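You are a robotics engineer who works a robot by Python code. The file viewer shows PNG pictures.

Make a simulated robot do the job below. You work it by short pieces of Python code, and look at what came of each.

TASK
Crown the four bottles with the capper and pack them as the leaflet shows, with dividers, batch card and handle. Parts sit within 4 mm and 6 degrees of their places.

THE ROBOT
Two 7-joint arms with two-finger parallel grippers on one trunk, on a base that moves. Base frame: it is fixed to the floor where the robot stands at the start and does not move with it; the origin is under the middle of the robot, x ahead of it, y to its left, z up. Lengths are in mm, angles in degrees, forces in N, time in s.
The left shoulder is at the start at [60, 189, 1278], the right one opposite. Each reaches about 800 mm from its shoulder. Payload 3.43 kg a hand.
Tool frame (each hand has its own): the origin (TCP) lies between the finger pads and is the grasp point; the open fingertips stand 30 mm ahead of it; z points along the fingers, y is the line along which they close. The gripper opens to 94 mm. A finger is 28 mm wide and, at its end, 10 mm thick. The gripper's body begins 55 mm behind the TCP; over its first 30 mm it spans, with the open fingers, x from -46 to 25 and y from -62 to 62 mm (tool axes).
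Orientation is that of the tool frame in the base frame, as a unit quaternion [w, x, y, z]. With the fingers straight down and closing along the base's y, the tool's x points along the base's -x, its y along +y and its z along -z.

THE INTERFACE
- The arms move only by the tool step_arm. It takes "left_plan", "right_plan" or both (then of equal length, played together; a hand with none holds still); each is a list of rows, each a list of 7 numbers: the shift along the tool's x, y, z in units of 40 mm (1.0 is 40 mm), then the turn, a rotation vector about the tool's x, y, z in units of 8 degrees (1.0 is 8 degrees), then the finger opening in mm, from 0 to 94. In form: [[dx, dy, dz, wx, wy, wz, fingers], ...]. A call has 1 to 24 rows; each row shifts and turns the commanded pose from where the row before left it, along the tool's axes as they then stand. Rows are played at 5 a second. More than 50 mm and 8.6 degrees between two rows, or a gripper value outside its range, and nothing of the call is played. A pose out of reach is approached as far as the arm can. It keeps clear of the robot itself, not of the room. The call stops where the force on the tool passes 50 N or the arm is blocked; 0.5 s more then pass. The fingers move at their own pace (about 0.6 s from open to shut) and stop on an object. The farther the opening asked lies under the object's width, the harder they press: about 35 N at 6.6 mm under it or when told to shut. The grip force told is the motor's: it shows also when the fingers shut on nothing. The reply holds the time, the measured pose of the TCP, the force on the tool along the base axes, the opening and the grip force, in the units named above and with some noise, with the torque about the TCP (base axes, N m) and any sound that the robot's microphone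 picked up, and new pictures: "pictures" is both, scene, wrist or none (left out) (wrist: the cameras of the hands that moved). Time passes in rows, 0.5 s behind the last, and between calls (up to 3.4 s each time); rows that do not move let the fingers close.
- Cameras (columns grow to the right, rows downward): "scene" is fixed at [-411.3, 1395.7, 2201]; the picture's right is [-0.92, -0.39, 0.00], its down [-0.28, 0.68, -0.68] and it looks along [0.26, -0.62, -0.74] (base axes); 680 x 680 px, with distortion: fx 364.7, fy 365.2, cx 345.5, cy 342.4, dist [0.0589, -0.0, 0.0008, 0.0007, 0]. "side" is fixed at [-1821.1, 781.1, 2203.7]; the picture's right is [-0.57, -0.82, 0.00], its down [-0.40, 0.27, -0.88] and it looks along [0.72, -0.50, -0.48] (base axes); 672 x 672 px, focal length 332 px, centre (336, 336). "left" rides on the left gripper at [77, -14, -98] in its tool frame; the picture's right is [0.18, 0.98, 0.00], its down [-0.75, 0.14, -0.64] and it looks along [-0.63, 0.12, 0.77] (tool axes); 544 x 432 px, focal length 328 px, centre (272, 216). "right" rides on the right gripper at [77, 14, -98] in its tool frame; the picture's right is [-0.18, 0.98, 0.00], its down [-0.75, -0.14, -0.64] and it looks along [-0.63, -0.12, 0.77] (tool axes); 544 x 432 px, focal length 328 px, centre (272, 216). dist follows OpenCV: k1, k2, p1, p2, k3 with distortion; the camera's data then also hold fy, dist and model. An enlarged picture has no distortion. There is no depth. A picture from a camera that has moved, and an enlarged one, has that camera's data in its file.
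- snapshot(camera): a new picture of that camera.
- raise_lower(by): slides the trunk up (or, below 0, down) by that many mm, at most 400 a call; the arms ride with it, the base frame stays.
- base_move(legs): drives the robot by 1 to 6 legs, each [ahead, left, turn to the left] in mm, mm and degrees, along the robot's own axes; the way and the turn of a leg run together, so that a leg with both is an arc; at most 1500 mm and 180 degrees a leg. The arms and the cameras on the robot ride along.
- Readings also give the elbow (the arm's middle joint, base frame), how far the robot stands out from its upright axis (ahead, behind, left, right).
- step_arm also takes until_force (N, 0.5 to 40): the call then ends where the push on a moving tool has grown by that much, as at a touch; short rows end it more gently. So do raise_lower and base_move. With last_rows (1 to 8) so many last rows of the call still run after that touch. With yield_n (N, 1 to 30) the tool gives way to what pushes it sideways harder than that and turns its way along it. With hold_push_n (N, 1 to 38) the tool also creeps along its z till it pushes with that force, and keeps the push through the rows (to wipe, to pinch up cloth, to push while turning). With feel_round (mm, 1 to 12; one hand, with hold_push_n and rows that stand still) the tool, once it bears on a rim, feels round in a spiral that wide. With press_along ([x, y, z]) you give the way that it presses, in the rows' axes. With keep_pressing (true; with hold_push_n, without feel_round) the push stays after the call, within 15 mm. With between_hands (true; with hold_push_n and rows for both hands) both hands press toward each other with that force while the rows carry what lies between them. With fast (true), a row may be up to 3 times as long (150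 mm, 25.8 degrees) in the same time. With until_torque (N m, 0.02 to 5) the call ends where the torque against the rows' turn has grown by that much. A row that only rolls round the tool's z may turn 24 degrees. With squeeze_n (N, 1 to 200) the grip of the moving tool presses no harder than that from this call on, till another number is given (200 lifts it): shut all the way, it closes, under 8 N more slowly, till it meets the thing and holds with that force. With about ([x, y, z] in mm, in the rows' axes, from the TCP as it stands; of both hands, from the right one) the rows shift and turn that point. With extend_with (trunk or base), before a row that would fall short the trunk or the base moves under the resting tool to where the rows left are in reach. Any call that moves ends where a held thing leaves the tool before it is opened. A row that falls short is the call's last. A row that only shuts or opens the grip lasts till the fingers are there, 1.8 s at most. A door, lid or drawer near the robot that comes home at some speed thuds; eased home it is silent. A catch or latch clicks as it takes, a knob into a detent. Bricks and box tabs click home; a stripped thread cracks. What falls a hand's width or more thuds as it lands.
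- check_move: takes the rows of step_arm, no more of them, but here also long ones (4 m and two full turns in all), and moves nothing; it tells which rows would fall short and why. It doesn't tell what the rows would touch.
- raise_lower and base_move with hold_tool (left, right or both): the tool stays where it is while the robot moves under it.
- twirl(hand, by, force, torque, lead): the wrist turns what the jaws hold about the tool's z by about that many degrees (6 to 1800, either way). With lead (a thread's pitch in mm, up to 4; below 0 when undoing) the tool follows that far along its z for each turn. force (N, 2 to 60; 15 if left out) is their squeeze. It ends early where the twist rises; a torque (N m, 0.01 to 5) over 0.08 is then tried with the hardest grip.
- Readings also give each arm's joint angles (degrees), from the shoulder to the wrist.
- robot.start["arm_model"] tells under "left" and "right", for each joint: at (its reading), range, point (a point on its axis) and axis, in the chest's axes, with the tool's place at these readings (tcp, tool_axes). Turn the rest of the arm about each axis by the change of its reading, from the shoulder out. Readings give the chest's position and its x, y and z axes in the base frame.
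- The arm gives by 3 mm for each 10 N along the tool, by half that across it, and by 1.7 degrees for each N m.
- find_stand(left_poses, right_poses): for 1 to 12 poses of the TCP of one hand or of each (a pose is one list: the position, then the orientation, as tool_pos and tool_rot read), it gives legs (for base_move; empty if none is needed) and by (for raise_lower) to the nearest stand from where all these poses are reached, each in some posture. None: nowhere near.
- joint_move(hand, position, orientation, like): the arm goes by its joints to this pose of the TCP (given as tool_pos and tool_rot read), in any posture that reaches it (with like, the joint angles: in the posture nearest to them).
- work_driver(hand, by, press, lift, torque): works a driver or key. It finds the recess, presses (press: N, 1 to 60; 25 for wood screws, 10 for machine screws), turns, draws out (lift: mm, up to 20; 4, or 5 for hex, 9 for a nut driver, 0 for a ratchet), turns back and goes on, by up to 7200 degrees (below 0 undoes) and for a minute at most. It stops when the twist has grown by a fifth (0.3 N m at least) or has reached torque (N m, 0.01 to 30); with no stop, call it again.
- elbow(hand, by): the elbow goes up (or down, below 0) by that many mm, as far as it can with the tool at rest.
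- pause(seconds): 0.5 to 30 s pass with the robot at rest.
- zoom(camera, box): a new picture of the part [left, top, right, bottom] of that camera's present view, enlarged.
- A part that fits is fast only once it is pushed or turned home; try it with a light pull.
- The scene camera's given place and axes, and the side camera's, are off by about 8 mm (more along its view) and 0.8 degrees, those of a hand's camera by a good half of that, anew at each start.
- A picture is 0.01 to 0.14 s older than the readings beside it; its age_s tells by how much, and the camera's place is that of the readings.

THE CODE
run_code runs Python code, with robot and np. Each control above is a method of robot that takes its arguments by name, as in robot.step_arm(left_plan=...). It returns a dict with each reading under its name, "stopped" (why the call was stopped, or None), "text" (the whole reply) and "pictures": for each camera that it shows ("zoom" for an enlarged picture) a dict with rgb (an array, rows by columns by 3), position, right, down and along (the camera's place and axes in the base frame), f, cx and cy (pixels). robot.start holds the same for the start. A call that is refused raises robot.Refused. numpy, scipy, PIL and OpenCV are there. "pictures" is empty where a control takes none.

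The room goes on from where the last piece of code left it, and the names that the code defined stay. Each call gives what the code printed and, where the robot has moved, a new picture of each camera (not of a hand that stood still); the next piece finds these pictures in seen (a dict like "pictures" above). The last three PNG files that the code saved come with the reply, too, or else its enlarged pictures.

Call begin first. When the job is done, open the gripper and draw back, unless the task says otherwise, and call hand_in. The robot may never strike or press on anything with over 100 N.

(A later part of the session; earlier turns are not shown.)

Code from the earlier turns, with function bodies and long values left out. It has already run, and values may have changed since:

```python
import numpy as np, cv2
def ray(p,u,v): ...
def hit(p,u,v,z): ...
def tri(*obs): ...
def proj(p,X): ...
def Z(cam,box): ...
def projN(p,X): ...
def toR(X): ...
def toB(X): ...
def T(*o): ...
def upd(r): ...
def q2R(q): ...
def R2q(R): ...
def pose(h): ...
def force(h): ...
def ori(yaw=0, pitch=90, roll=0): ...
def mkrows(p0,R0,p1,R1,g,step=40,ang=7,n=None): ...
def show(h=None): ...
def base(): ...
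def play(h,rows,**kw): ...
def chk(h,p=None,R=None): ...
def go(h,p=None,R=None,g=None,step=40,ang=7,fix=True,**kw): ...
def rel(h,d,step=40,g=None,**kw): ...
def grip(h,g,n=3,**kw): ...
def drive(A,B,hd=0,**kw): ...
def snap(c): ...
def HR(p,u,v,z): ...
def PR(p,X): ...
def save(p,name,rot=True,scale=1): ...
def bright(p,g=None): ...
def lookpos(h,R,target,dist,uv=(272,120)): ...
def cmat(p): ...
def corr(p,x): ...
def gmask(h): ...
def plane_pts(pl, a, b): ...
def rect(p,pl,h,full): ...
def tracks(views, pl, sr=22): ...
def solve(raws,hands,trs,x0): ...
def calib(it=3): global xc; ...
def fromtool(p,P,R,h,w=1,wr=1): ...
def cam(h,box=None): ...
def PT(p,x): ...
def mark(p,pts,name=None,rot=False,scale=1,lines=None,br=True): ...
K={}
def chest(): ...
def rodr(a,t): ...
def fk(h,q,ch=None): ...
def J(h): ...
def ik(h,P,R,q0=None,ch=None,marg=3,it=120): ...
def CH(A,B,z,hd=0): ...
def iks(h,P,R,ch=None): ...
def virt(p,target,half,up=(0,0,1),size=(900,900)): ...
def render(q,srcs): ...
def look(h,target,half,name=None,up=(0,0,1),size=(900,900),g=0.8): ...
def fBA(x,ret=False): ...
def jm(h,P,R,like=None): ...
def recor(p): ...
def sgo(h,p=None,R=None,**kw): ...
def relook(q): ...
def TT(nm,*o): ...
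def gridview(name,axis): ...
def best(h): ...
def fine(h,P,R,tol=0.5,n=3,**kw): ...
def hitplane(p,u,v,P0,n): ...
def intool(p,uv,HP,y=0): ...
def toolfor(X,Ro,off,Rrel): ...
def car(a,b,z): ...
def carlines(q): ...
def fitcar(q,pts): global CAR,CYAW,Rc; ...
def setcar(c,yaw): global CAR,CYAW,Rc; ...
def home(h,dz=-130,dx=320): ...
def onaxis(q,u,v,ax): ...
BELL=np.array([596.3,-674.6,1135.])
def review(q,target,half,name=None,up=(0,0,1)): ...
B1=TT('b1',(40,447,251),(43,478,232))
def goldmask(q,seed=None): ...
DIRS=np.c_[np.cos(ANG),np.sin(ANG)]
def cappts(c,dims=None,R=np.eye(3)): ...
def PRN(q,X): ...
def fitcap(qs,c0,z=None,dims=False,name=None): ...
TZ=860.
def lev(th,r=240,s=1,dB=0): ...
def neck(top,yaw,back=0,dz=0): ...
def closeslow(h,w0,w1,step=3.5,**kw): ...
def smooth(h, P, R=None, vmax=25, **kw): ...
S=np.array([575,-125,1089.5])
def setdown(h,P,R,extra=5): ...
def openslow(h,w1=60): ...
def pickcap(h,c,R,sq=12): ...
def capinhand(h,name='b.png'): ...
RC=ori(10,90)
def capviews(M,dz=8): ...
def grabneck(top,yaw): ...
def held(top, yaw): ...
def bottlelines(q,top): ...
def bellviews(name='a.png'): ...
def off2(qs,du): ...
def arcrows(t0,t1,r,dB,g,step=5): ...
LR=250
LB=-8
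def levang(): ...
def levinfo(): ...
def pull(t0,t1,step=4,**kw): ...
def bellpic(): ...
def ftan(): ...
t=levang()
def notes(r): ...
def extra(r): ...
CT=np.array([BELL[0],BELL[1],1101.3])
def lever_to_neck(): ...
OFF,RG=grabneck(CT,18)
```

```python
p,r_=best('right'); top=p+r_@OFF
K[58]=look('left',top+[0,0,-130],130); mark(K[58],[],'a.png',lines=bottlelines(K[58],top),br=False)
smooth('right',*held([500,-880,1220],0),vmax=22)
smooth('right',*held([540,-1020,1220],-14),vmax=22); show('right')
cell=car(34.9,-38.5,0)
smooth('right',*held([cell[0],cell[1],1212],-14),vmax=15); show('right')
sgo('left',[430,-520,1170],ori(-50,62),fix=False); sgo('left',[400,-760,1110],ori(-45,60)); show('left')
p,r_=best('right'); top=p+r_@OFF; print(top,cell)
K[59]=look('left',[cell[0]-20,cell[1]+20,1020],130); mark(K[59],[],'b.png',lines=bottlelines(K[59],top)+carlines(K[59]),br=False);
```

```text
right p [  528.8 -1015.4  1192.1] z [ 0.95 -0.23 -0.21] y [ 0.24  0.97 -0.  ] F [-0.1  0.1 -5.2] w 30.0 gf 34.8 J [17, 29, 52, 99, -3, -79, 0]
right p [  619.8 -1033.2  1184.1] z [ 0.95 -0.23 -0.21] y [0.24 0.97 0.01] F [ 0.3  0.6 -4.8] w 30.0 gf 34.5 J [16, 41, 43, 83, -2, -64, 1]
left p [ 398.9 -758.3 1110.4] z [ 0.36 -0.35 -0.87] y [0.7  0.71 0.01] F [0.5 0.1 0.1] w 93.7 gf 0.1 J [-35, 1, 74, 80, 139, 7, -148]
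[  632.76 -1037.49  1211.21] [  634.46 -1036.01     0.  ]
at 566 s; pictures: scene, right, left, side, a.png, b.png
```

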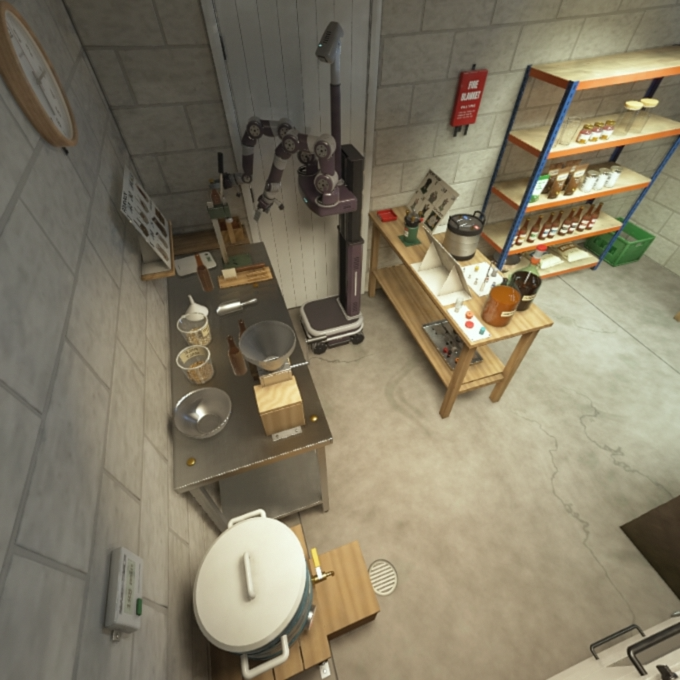

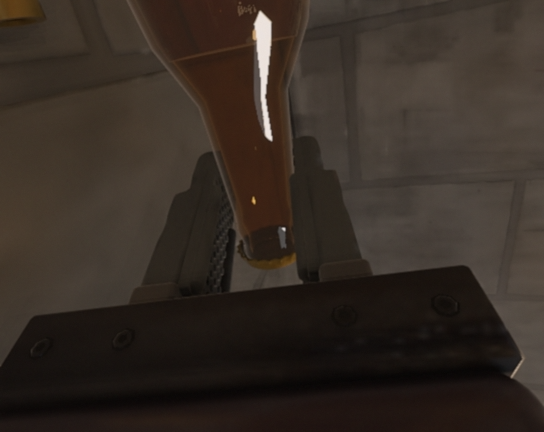

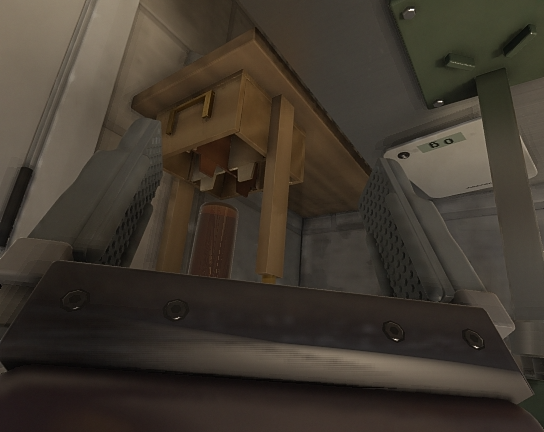

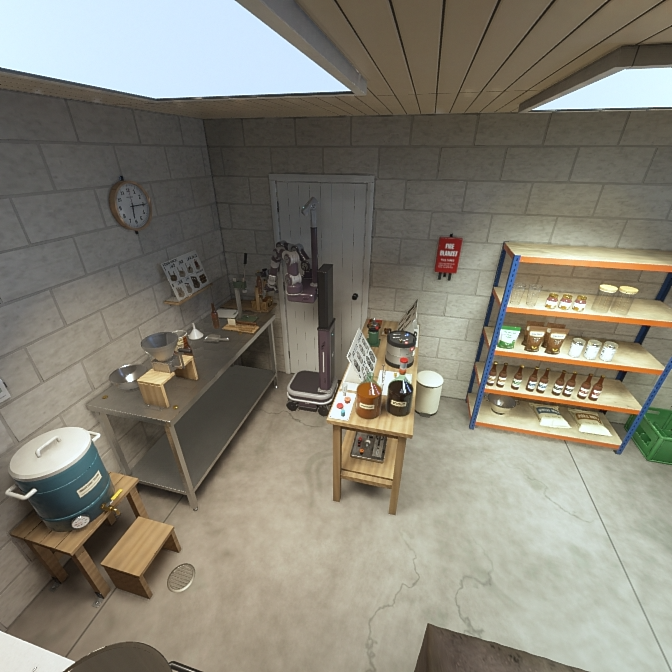

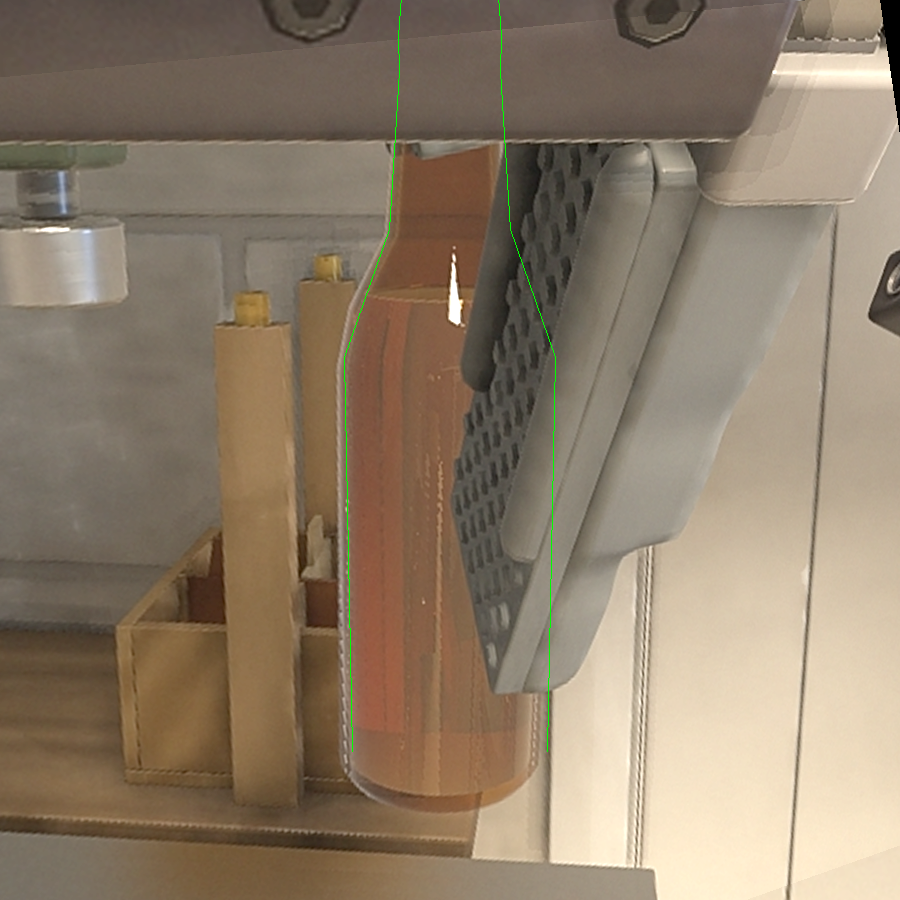

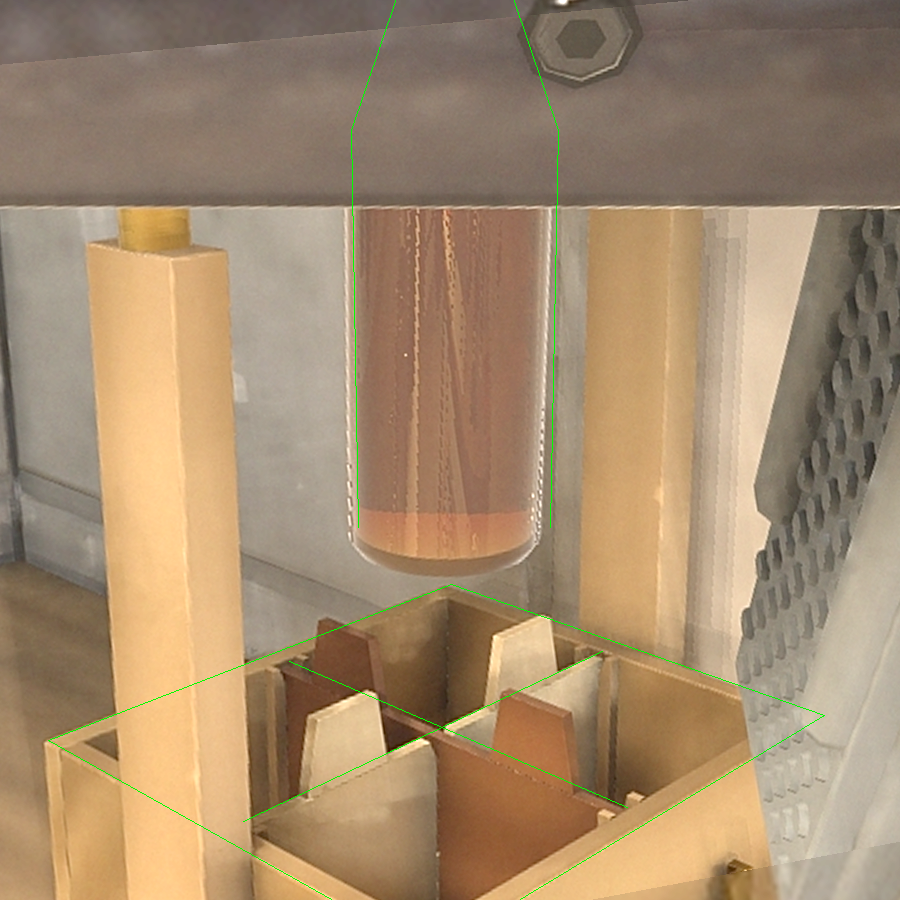

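```python
rel('right',[-0.8,1.6,0])
r=rel('right',[0,0,-55],step=6,until_force=2.5); show('right')
if not r['stopped']: r=rel('right',[0,0,-45],step=6,until_force=2.5); show('right')
p,r_=best('right'); top=p+r_@OFF; print(top)
K[59]=look('left',[cell[0]-20,cell[1]+20,1020],130); mark(K[59],[],'b.png',lines=bottlelines(K[59],[cell[0],cell[1],top[2]])+carlines(K[59]),br=False);
```

```text
right p [  620.9 -1032.6  1130.3] z [ 0.95 -0.23 -0.21] y [0.24 0.97 0.01] F [-0.1  0.1 -6. ] w 30.0 gf 34.7 J [15, 51, 34, 86, -1, -68, 1]
right p [  620.8 -1032.9  1084.9] z [ 0.95 -0.23 -0.21] y [0.24 0.97 0.01] F [-0.4  0.3 -5.2] w 30.0 gf 34.8 J [15, 59, 34, 80, -1, -70, 0]
[  633.15 -1035.96  1111.89]
at 572 s; pictures: scene, right, side, b.png
```

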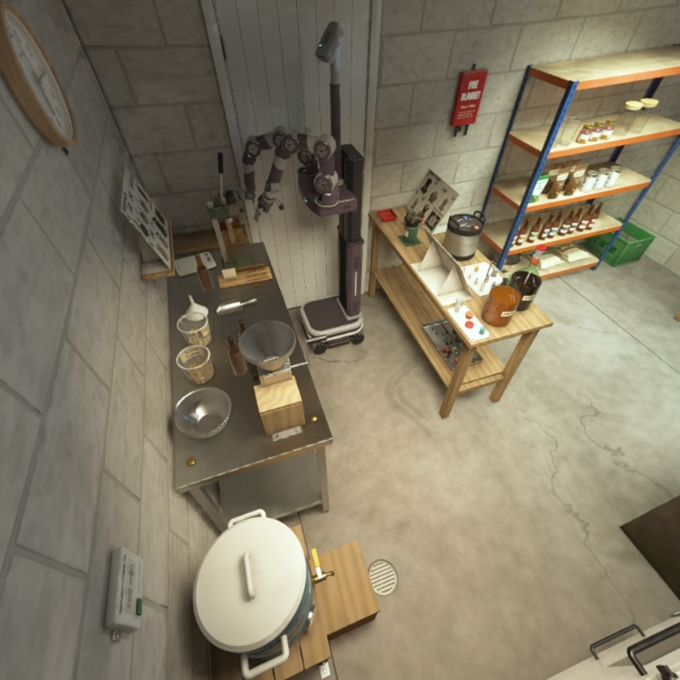

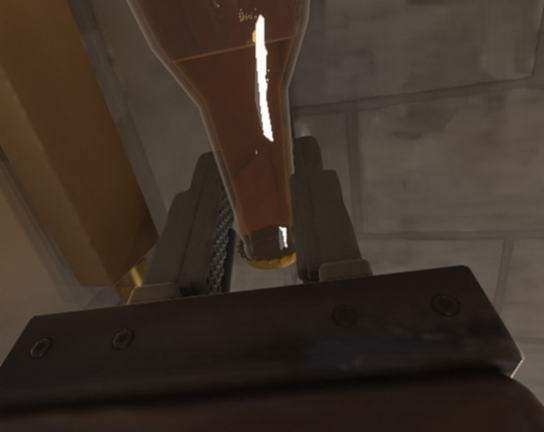

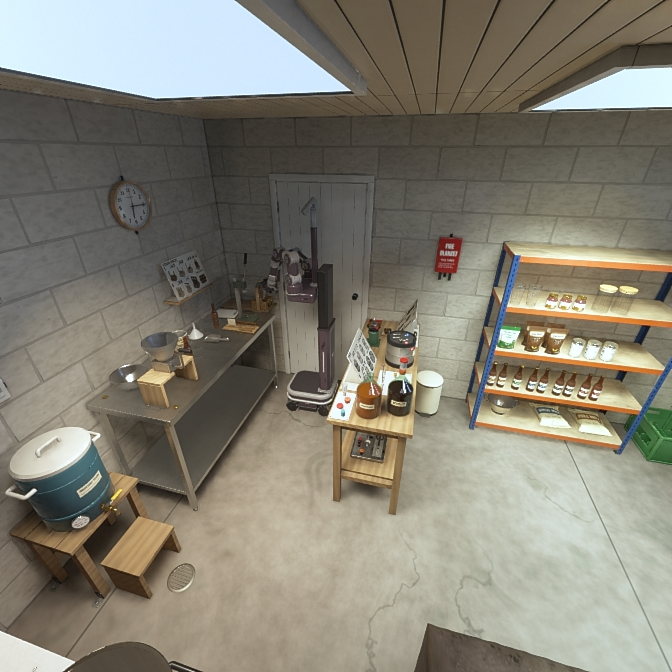

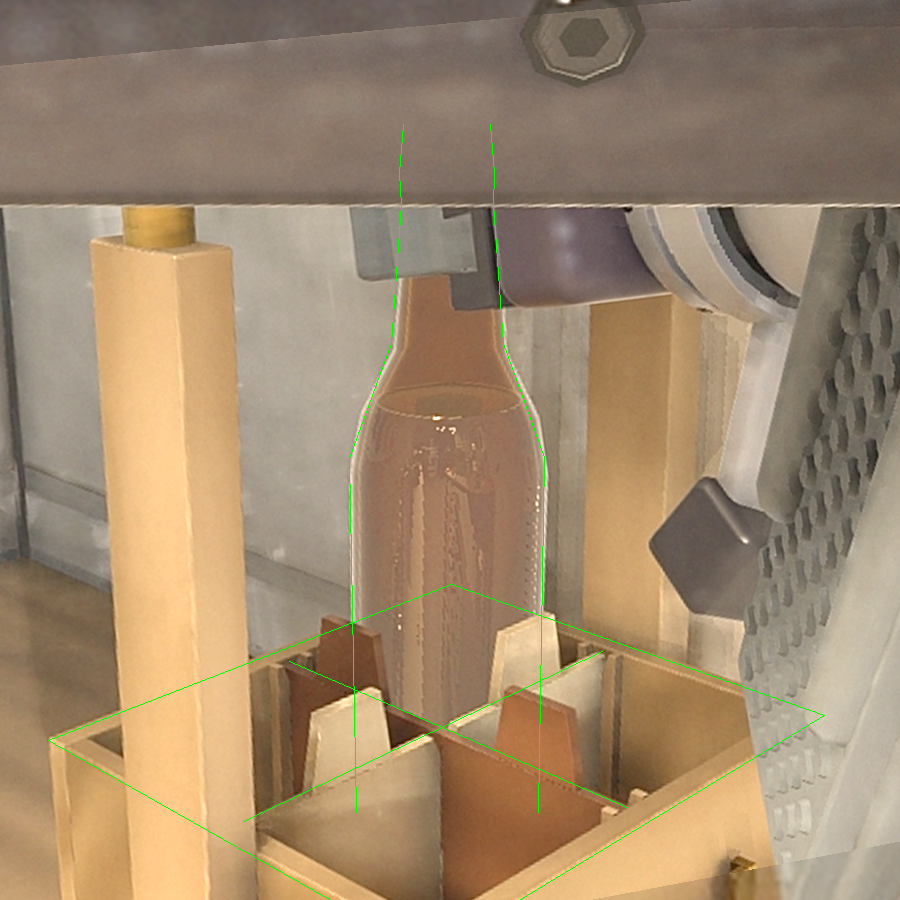

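```python
r=rel('right',[0,0,-17],step=1.7,until_force=4); p,r_=best('right'); print(p+r_@OFF); show('right')
openslow('right',48)
rel('right',[0,0,31],step=8); show('right')
closeslow('right',48,30,squeeze_n=15); upd(robot.pause(seconds=0.6)); show('right')
rel('right',[0,0,3],step=1); upd(robot.pause(seconds=1)); show('right')
r=rel('right',[0,0,-5],step=1,until_force=4); show('right')
openslow('right',48); grip('right',48,1,squeeze_n=200)
```

```text
>> stopped in row 10 (right hand): the force on the tool changed by as much as was asked; the commanded pose now  | 
[  633.76 -1035.97  1097.83]
right p [  620.6 -1031.5  1071.3] z [ 0.95 -0.23 -0.21] y [0.24 0.97 0.01] F [ 0.2  0.2 -2.1] w 30.0 gf 34.1 J [15, 62, 34, 77, -1, -71, 0]
right p [  620.2 -1031.3  1100.9] z [ 0.95 -0.23 -0.21] y [0.24 0.97 0.01] F [-0.3  1.3 -0.3] w 47.9 gf 0.1 J [15, 56, 34, 82, -1, -69, 1]
right p [  619.9 -1031.   1101. ] z [ 0.95 -0.23 -0.21] y [0.24 0.97 0.01] F [0.4 0.7 1.8] w 33.5 gf 13.0 J [15, 56, 34, 82, -1, -70, 1]
right p [  621.6 -1031.5  1104.2] z [ 0.95 -0.23 -0.21] y [0.24 0.97 0.01] F [-0.2 -0.2 -5.4] w 33.2 gf 12.3 J [15, 55, 34, 82, -1, -69, 1]
right p [  621.6 -1031.2  1103.1] z [ 0.95 -0.23 -0.21] y [0.23 0.97 0.01] F [-0.3  0.4  2.5] w 33.2 gf 13.4 J [15, 56, 34, 82, -1, -70, 1]
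at 586 s; pictures: scene, right, side
```

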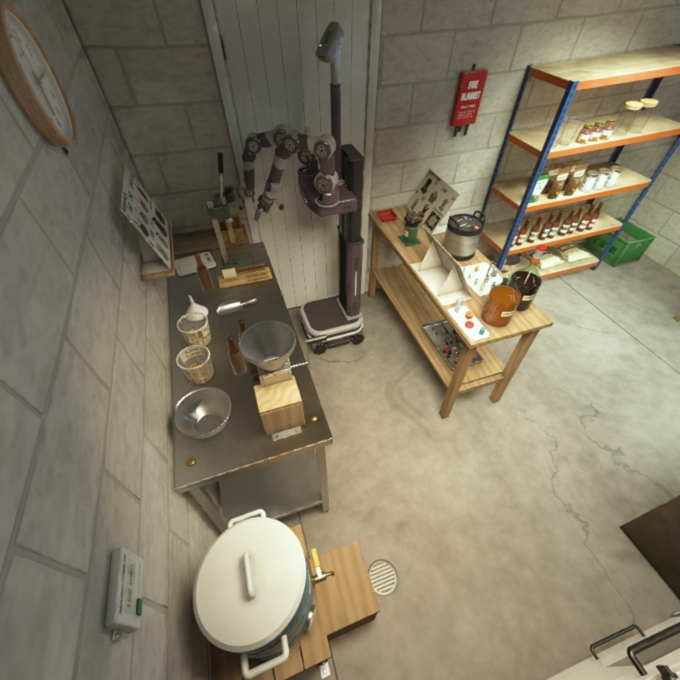

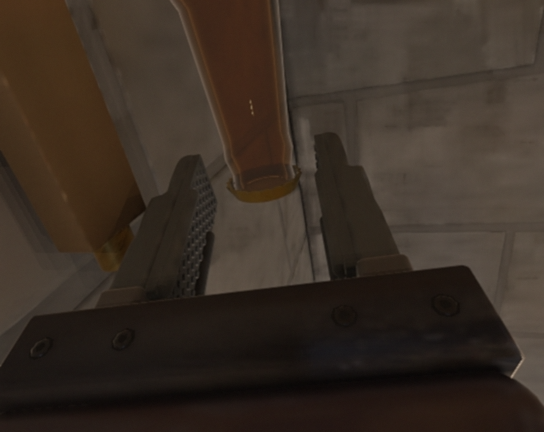

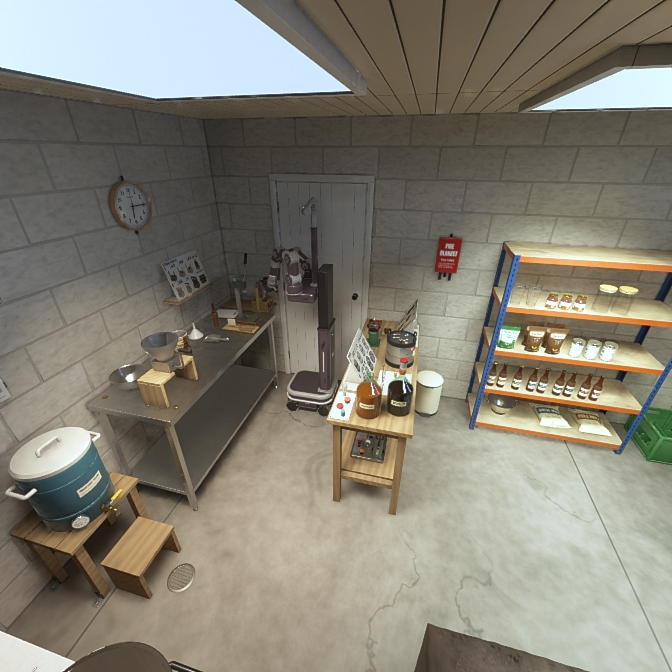

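```python
def leave_cell(yaw):
    p,R=pose('right'); d=np.array([np.cos(np.radians(yaw)),np.sin(np.radians(yaw)),0])
    r=rel('right',-50*d,step=12,until_force=3)
    if r['stopped']: raise RuntimeError('touch')
    smooth('right',p-100*d+[0,0,70],R)
leave_cell(-14)
home('left')
sgo('right',[480,-900,1180],ori(0,12),fix=False); show('right')
drive(-30,-700,0); drive(-30,-560,0)
CCp=HR(K[23],208,505,861); print(CCp)
sgo('left',[CCp[0]-60,CCp[1]+30,1080],ori(-45,90),g=46,fix=False)
sgo('left',[CCp[0],CCp[1]+10,960],ori(-80,90)); show()
q3=look('left',CCp,40,up=(1,0,0),size=(600,600)); CCp=fitcap([q3],CCp,z=TZ,name='b.png')
```

```text
left p [ 332.6 -510.4 1225. ] z [-0. -0. -1.] y [-0.01  1.   -0.  ] F [ 0.1  0.6 -0.7] w 93.7 gf 0.1 J [0, -11, 53, 110, 0, 29, 0]
right p [ 481.9 -900.  1182.1] z [ 0.98 -0.   -0.21] y [ 0.  1. -0.] F [-0.5  0.9 -0.3] w 48.5 gf 0.0 J [3, 29, 62, 103, -2, -91, -1]
base [ -34.8  -696.52] 0.3999999999999986 chest z 1391.2 trunk [-965.0, 25.0] t 596.0
base [ -26.37 -562.82] 0.0 chest z 1393.0 trunk [-965.0, 25.0] t 597.8
[ 544.41 -423.71  861.  ]
left p [ 543.3 -414.8  961.3] z [ 0.  0. -1.] y [0.98 0.17 0.  ] F [-0.4 -0.7  0.1] w 45.5 gf 0.0 J [-5, 81, 24, 32, 0, 43, -75]
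right p [ 441.1 -760.5 1181. ] z [ 0.98 -0.   -0.21] y [ 0.  1. -0.] F [ 0.7  0.7 -0.7] w 48.5 gf 0.0 J [3, 29, 62, 103, -2, -92, -1]
cap [ 544.9  -422.08  860.  ] None rms 0.16
at 602 s; pictures: scene, right, left, side, b.png
```

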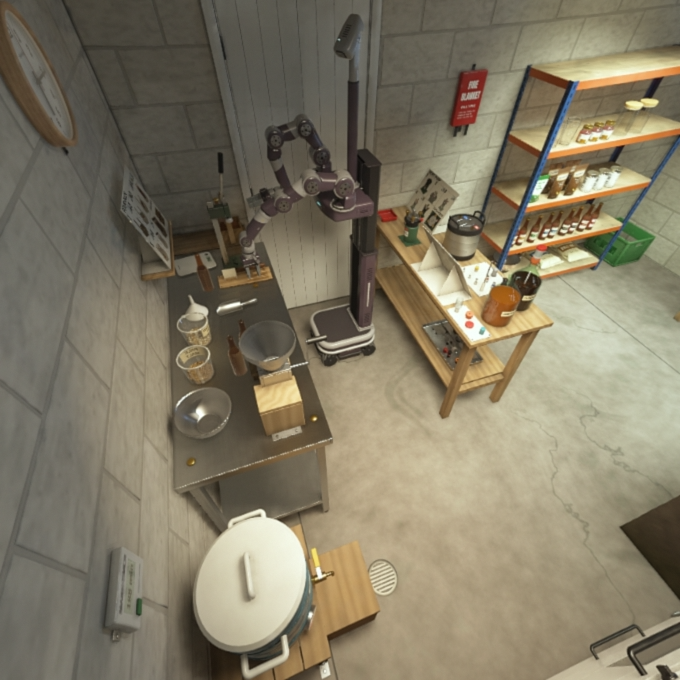

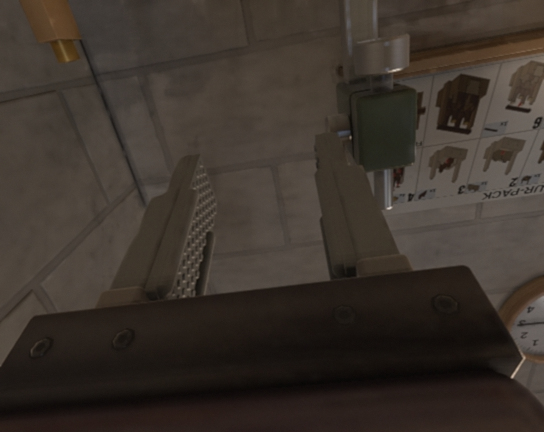

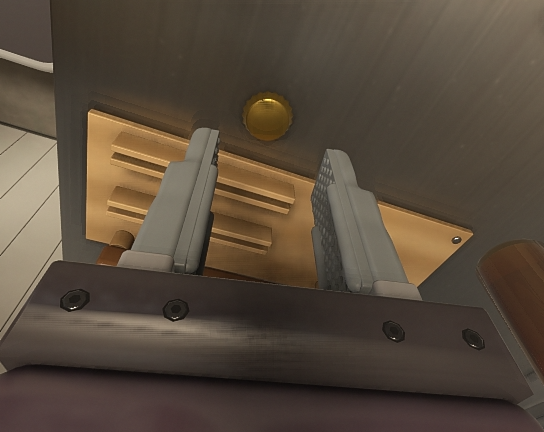

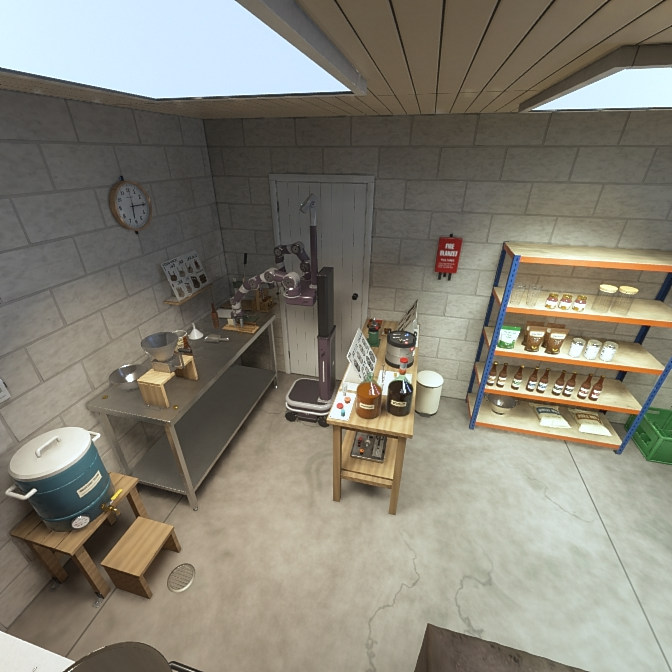

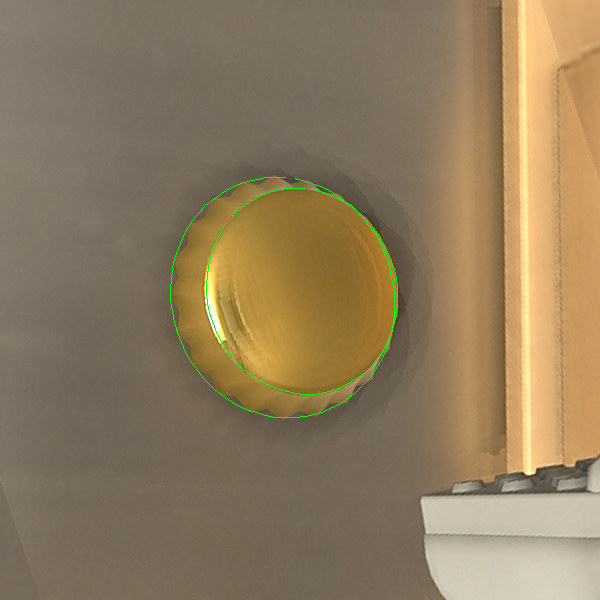

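```python
drive(25,-560,0,hold_tool='both')
R=ori(-90,90); sgo('left',[CCp[0],CCp[1],TZ+30+22],R); show('left')
q3=look('left',CCp,24,up=(1,0,0),size=(600,600)); CCp=fitcap([q3],CCp,z=TZ)
pickcap('left',CCp,R); q4=capinhand('left')
```

```text
base [  23.53 -557.16] 0.29999999999999716 chest z 1392.5 trunk [-965.0, 25.0] t 604.2
left p [ 546.3 -421.3  911.1] z [ 0. -0. -1.] y [ 1. -0.  0.] F [ 0.1 -0.8  0.8] w 45.5 gf 0.0 J [-7, 80, 32, 36, 0, 32, -84]
cap [ 544.04 -422.36  860.  ] None rms 0.16
  >> stopped in row 4 (left hand): the force on the tool changed by as much as was asked; the commanded pose now li | 
left p [ 544.7 -423.3  890.4] z [ 0.    0.01 -1.  ] y [ 1. -0.  0.] F [0.2 0.4 0.8] w 45.6 gf 0.1 J [-7, 86, 28, 32, -1, 33, -82]
[ 543.32 -423.28  890.16]
left p [ 545.3 -422.3  891.4] z [ 0.    0.01 -1.  ] y [ 1. -0.  0.] F [-0.4 -0.3  0.1] w 45.6 gf 0.1 J [-7, 86, 29, 32, -1, 33, -82]
left p [ 545.  -422.3  891.2] z [ 0.    0.01 -1.  ] y [ 1. -0.  0.] F [ 0.9  0.7 -0.5] w 32.4 gf 10.1 J [-7, 86, 29, 32, -1, 32, -82]
left p [ 543.3 -423.2  917. ] z [ 0.    0.01 -1.  ] y [ 1. -0.  0.] F [-0.4  0.1  0.1] w 32.4 gf 10.7 J [-7, 79, 32, 37, -1, 32, -82]
at 612 s; pictures: scene, left, side, b.png
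```

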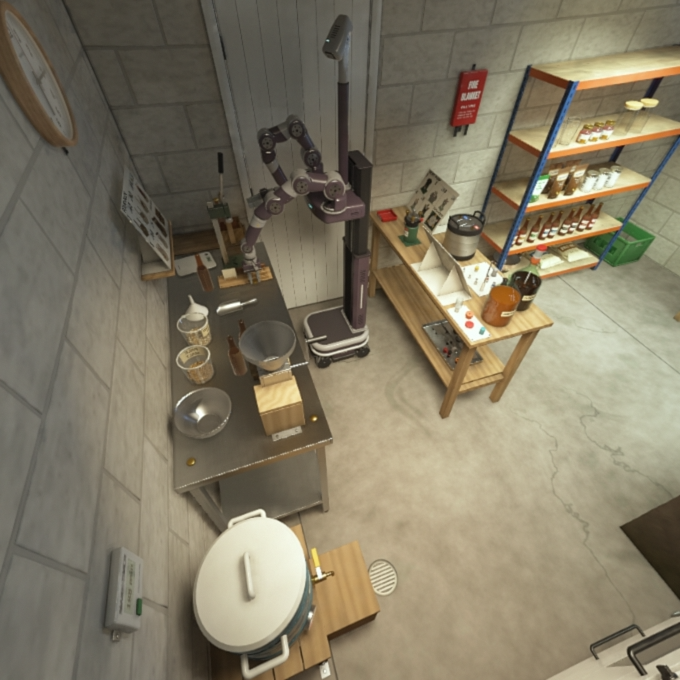

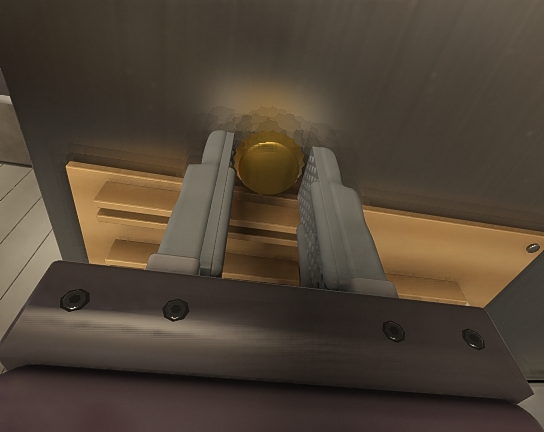

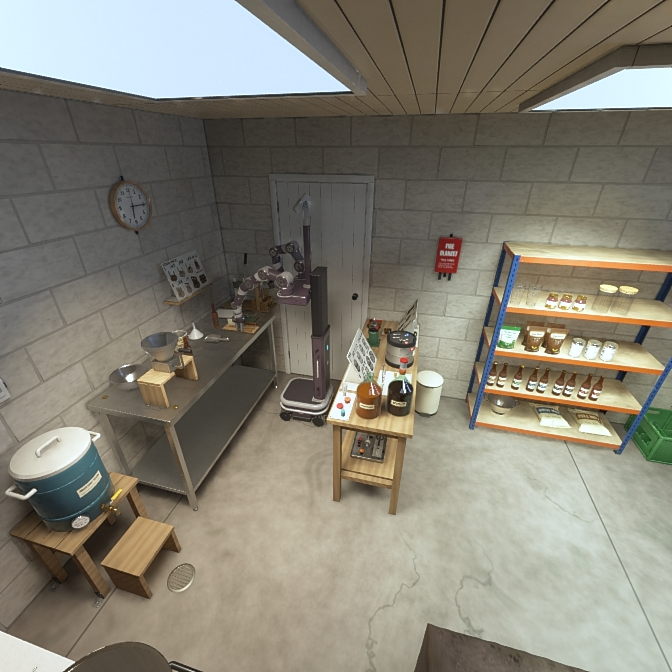

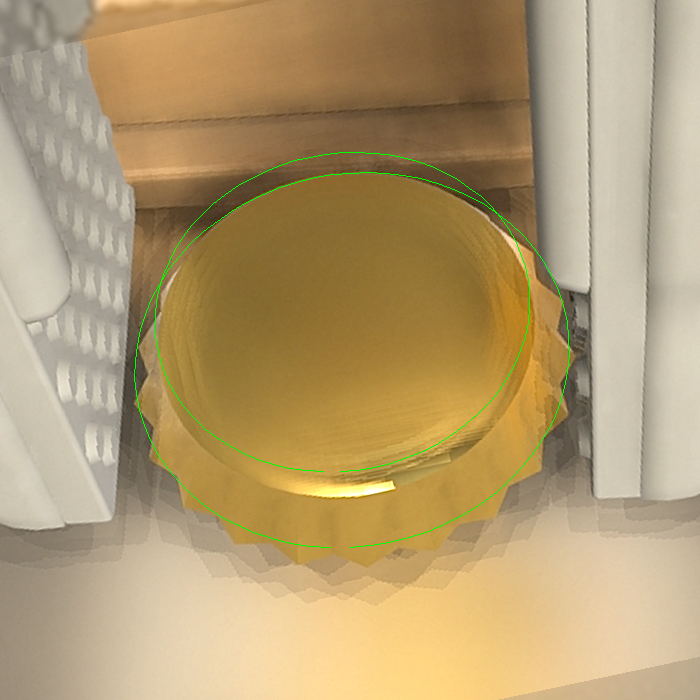

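```python
rel('left',[0,0,-15],step=6)
for i in range(3):
    upd(robot.pause(seconds=8)); show('left')
q5=capinhand('left'); save(np.hstack([q4['rgb'],q5['rgb']]),'b.png',False)
```

```text
left p [ 543.8 -422.2  902. ] z [ 0.    0.01 -1.  ] y [ 1. -0.  0.] F [ 0.8 -0.3  0. ] w 32.5 gf 10.1 J [-7, 83, 30, 35, -1, 32, -82]
left p [ 543.8 -422.2  902. ] z [ 0.    0.01 -1.  ] y [ 1. -0.  0.] F [-0.5  0.8  0.7] w 32.5 gf 10.5 J [-7, 83, 30, 35, -1, 32, -82]
left p [ 543.8 -422.2  902. ] z [ 0.    0.01 -1.  ] y [ 1. -0.  0.] F [ 0.2 -0.3 -0.1] w 32.5 gf 10.1 J [-7, 83, 30, 35, -1, 32, -82]
at 637 s; pictures: scene, left, side, b.png
```

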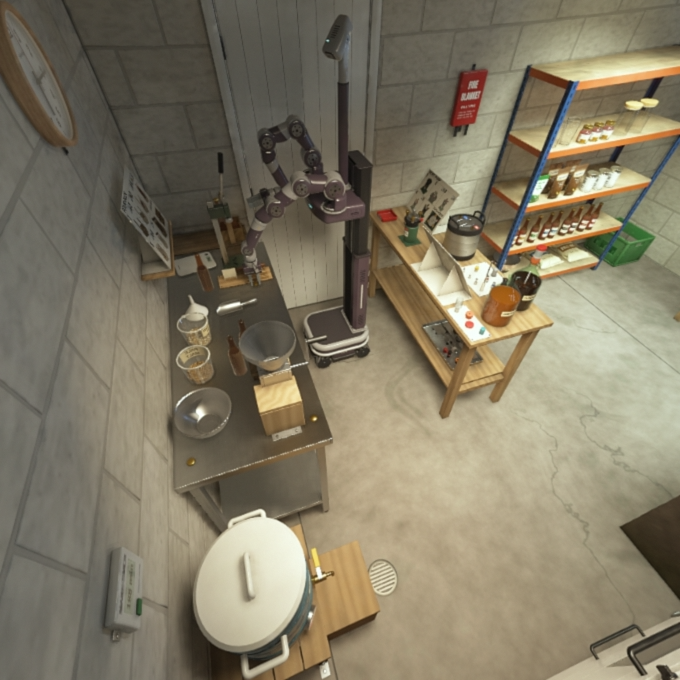

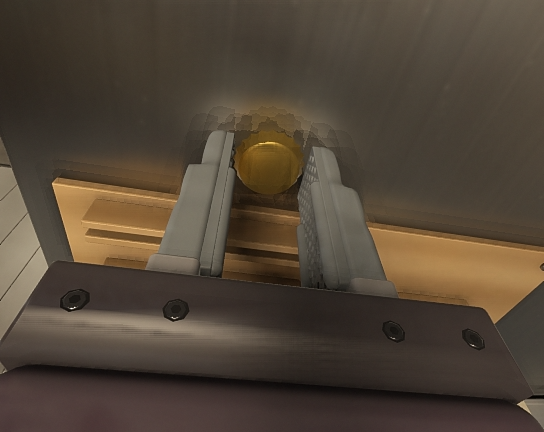

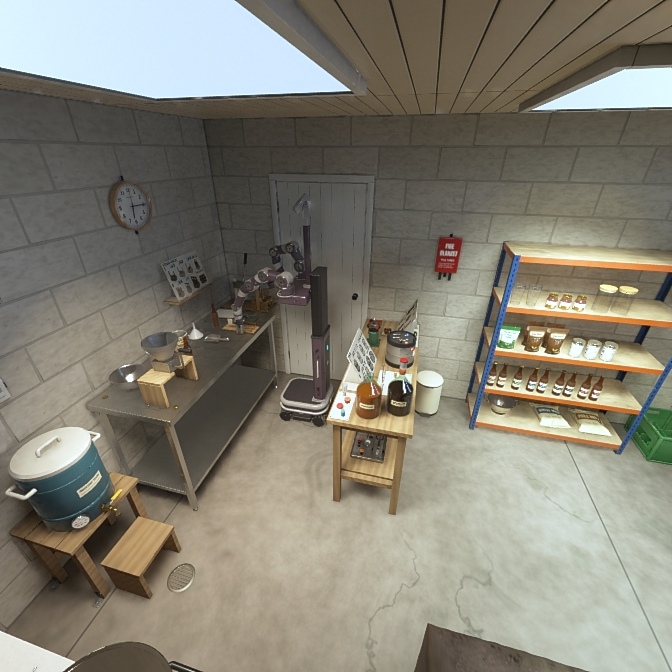

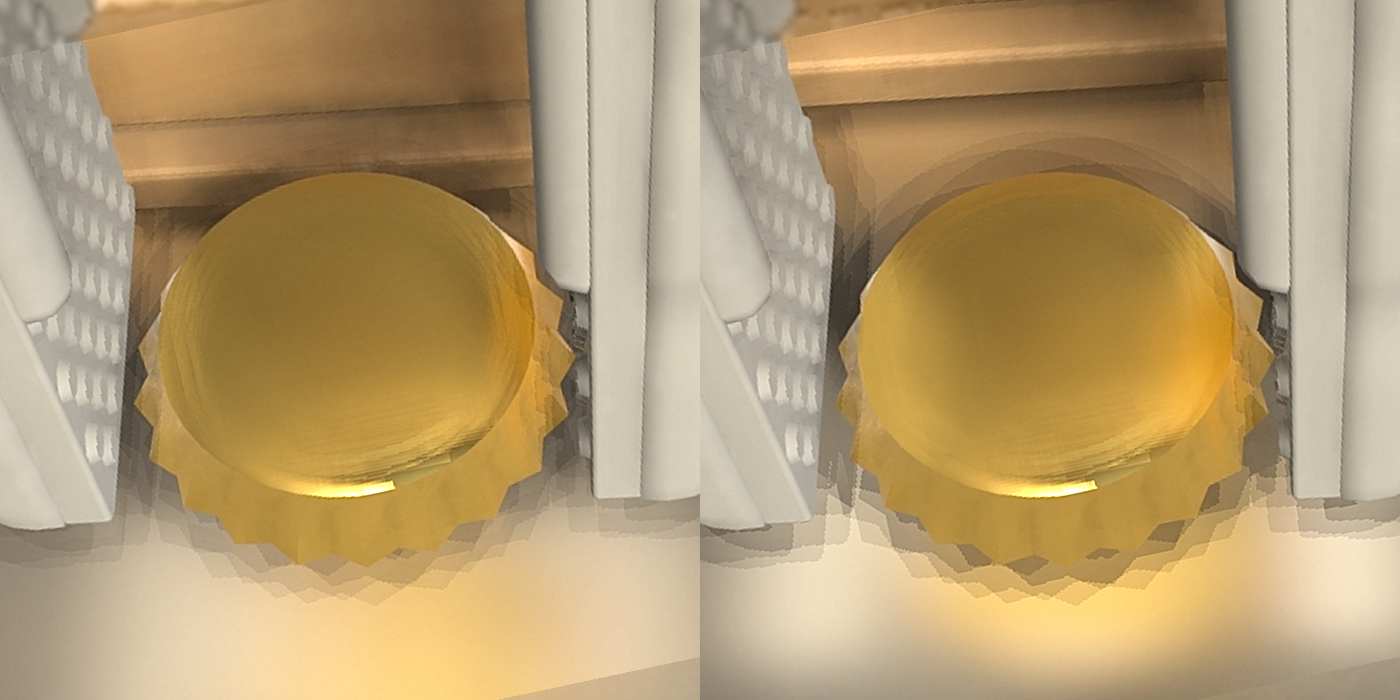

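```python
smooth('left',[500,-400,1050],ori(-60,90)); smooth('left',[460,-340,1200],ori(0,90))
drive(60,-330,0); show()
sgo('right',*neck(B1,4,back=180,dz=40),g=60,fix=False); sgo('right',*neck(B1,4,back=90)); show('right')
K[60]=look('right',B1-[0,0,30],50); mark(K[60],[PR(K[60],B1),PR(K[60],B1-[0,0,29]),PR(K[60],B1-[0,0,70])],'a.png',br=False);
```

```text
base [  55.62 -331.72] 0.29999999999999716 chest z 1392.1 trunk [-965.0, 25.0] t 647.0
left p [ 497.1 -109.7 1198. ] z [ 0. -0. -1.] y [-0.01  1.   -0.  ] F [-1.3 -0.3  0. ] w 32.5 gf 10.1 J [4, 13, 46, 85, 0, 37, -4]
right p [ 479.9 -527.8 1182.5] z [ 0.98 -0.   -0.21] y [-0.  1. -0.] F [ 0.7 -0.5  0.6] w 48.5 gf 0.2 J [5, 27, 68, 108, -4, -100, -2]
right p [ 698.6 -483.3 1061.1] z [ 0.97  0.07 -0.21] y [-0.07  1.   -0.  ] F [ 0.6 -0.2 -1. ] w 60.6 gf 0.0 J [-3, 66, 42, 60, -1, -66, 0]
at 650 s; pictures: scene, right, left, side, a.png
```

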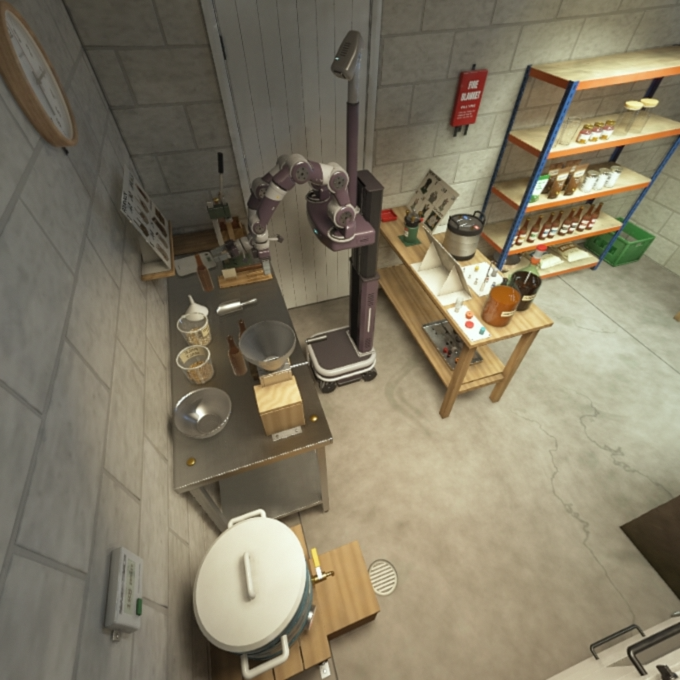

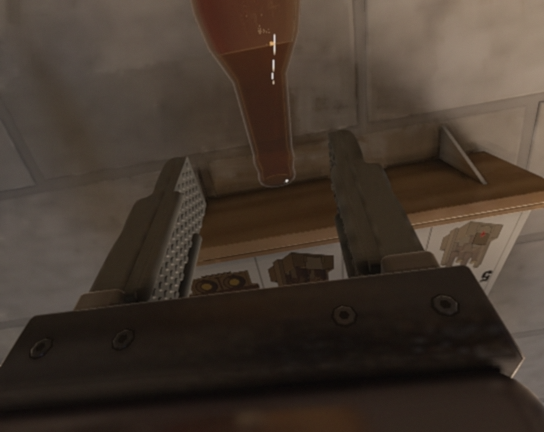

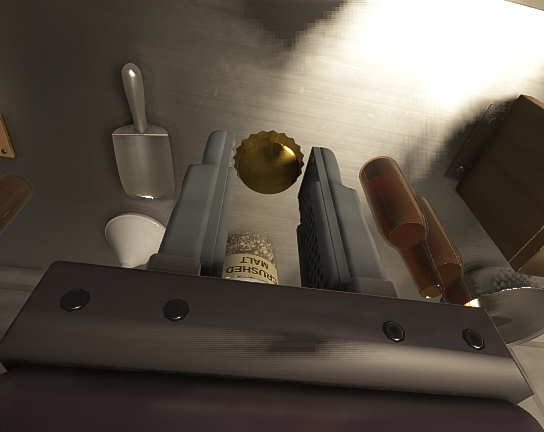

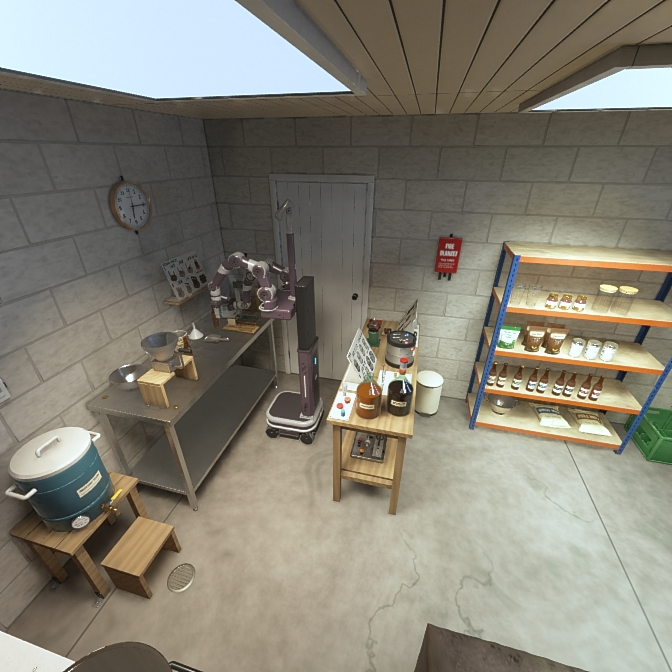

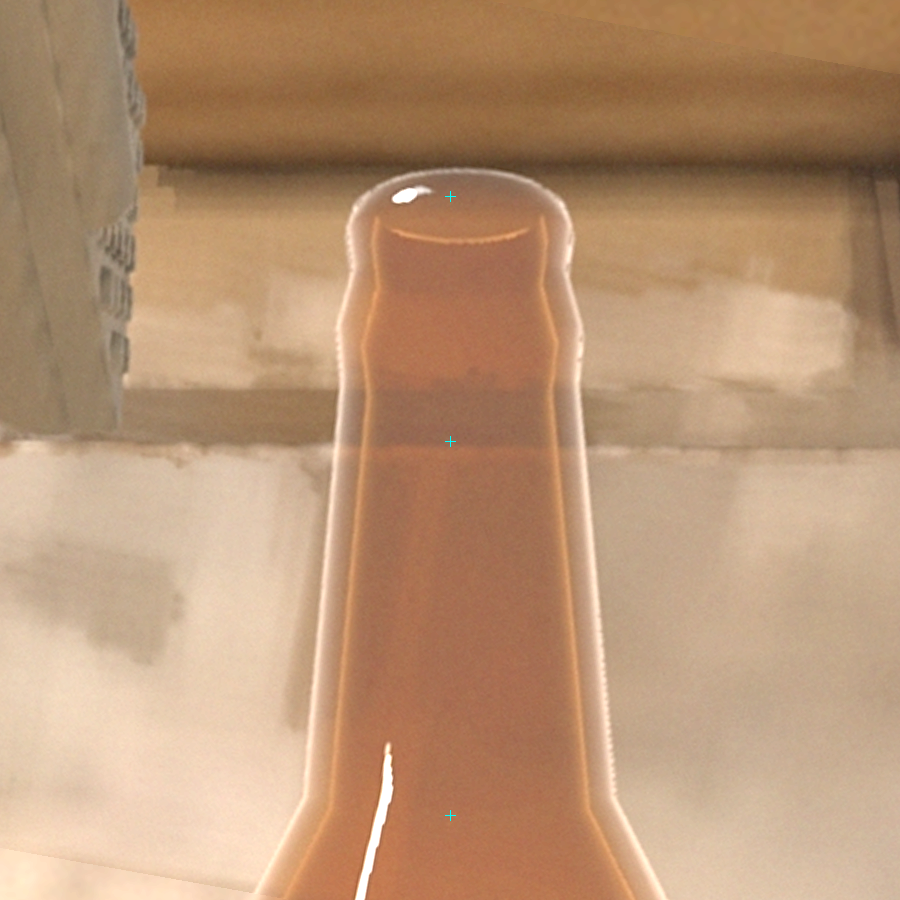

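```python
B1=B1+[0.3,-0.7,-0.2]
OFF,RG=grabneck(B1,4)
rel('right',[0,0,30],step=6); show('right')
smooth('right',*held([740,-405,1125],8),vmax=15); smooth('right',*held([620,-360,1170],14),vmax=18)
drive(60,-170,0); show()
P,R=held(S,18); smooth('right',P+[0,0,60],R,vmax=15); setdown('right',P,R); openslow('right')
p,r_=best('right'); M=p+r_@OFF; M[2]=1089.3; print(M)
smooth('right',neck(M,18,back=80)[0],R)
```

```text
fine err [-0.3  0.6  0.5] 0.36
right p [ 787.7 -476.  1063. ] z [ 0.98  0.07 -0.21] y [-0.08  1.    0.  ] F [-0.1  0.1  0.1] w 29.5 gf 33.8 J [-3, 81, 26, 42, -2, -48, 1]
top in tool [-28.87   0.09   4.81]
right p [ 788.2 -476.4 1092. ] z [ 0.97  0.07 -0.21] y [-0.07  1.    0.  ] F [ 1.  -0.1 -5.2] w 29.5 gf 33.7 J [-3, 74, 29, 47, -2, -48, 1]
base [  65.66 -165.29] 0.3999999999999986 chest z 1379.8 trunk [-952.0, 38.0] t 666.7
left p [ 500.9   53.  1198.1] z [ 0. -0. -1.] y [-0.01  1.   -0.  ] F [-0.5  0.3  0.2] w 32.5 gf 10.6 J [4, 10, 46, 84, 0, 39, -4]
right p [ 611.4 -199.9 1144.6] z [ 0.95  0.24 -0.21] y [-0.25  0.97  0.  ] F [-1.1 -0.3 -6.5] w 29.5 gf 33.6 J [-19, 40, 54, 83, 6, -75, 0]
  >> stopped in row 8 (right hand): the force on the tool changed by as much as was asked; the commanded pose now l | 
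set down at dz [ 0.4  1.4 -0.3] [ 1.   0.5 -3.2]
[ 573.16 -125.26 1089.3 ]
at 676 s; pictures: scene, right, left, side
```

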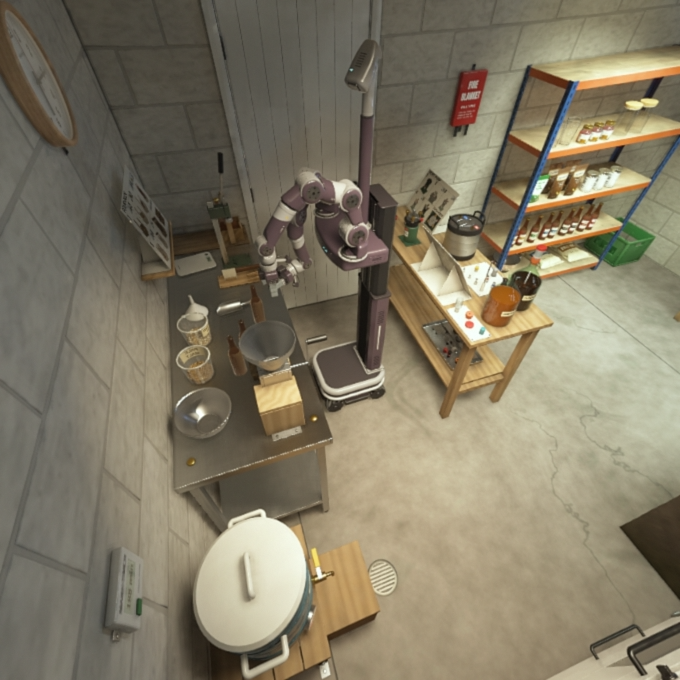

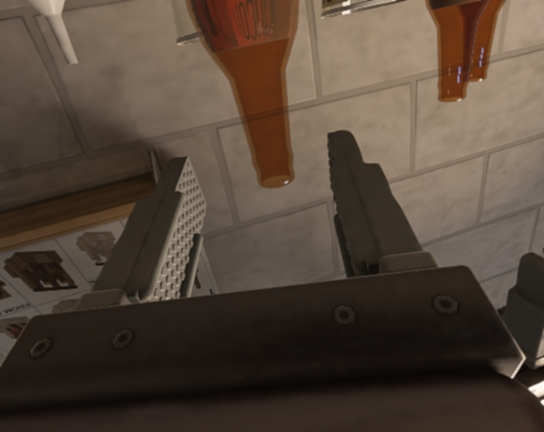

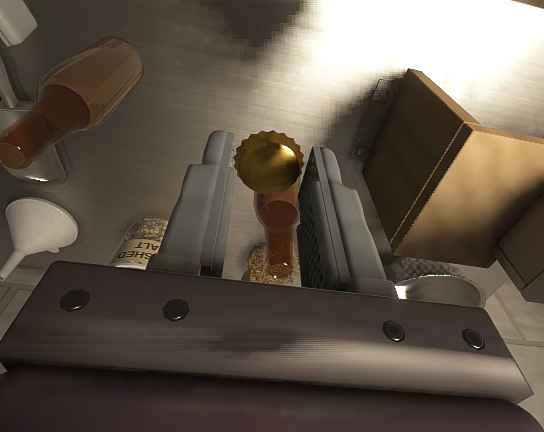

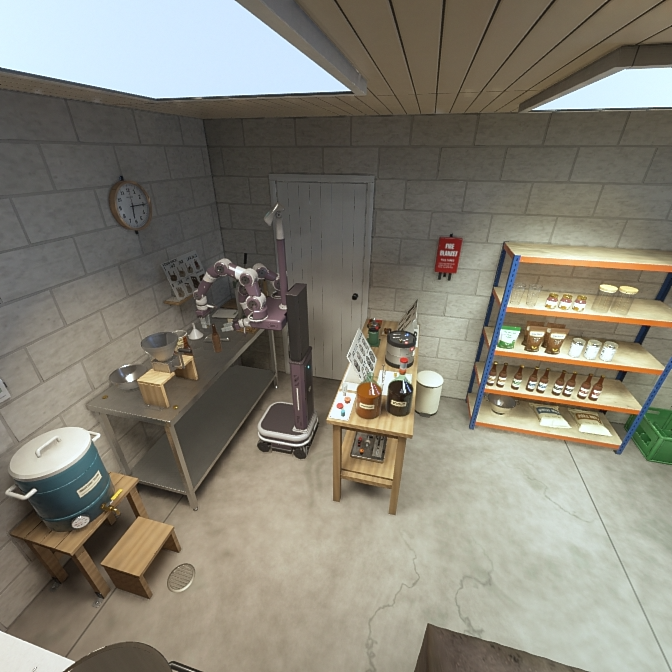

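```python
def mouthviews(M):
    qs=[look('left',M,20,up=(1,0,0),size=(600,600)),look('right',M,20,size=(600,600))]
    save(np.hstack([mark(q,[PR(q,M)],lines=[PRN(q,M+np.c_[11*DIRS,np.zeros(72)])],br=False) for q in qs]),'b.png',False); return qs
smooth('left',M+[-10,10,100],RC); qm=mouthviews(M)
sgo('left',M+[0,0,31+8],RC,step=12,until_force=2); show('left')
qa,qb=capviews(M)
```

```text
left p [ 573.6 -124.8 1127.2] z [-0.  0. -1.] y [-0.18  0.98  0.  ] F [ 0.3 -1.   0. ] w 32.5 gf 10.4 J [-19, 39, 37, 60, 0, 43, 28]
at 682 s; pictures: scene, left, side, b.png, a.png
```

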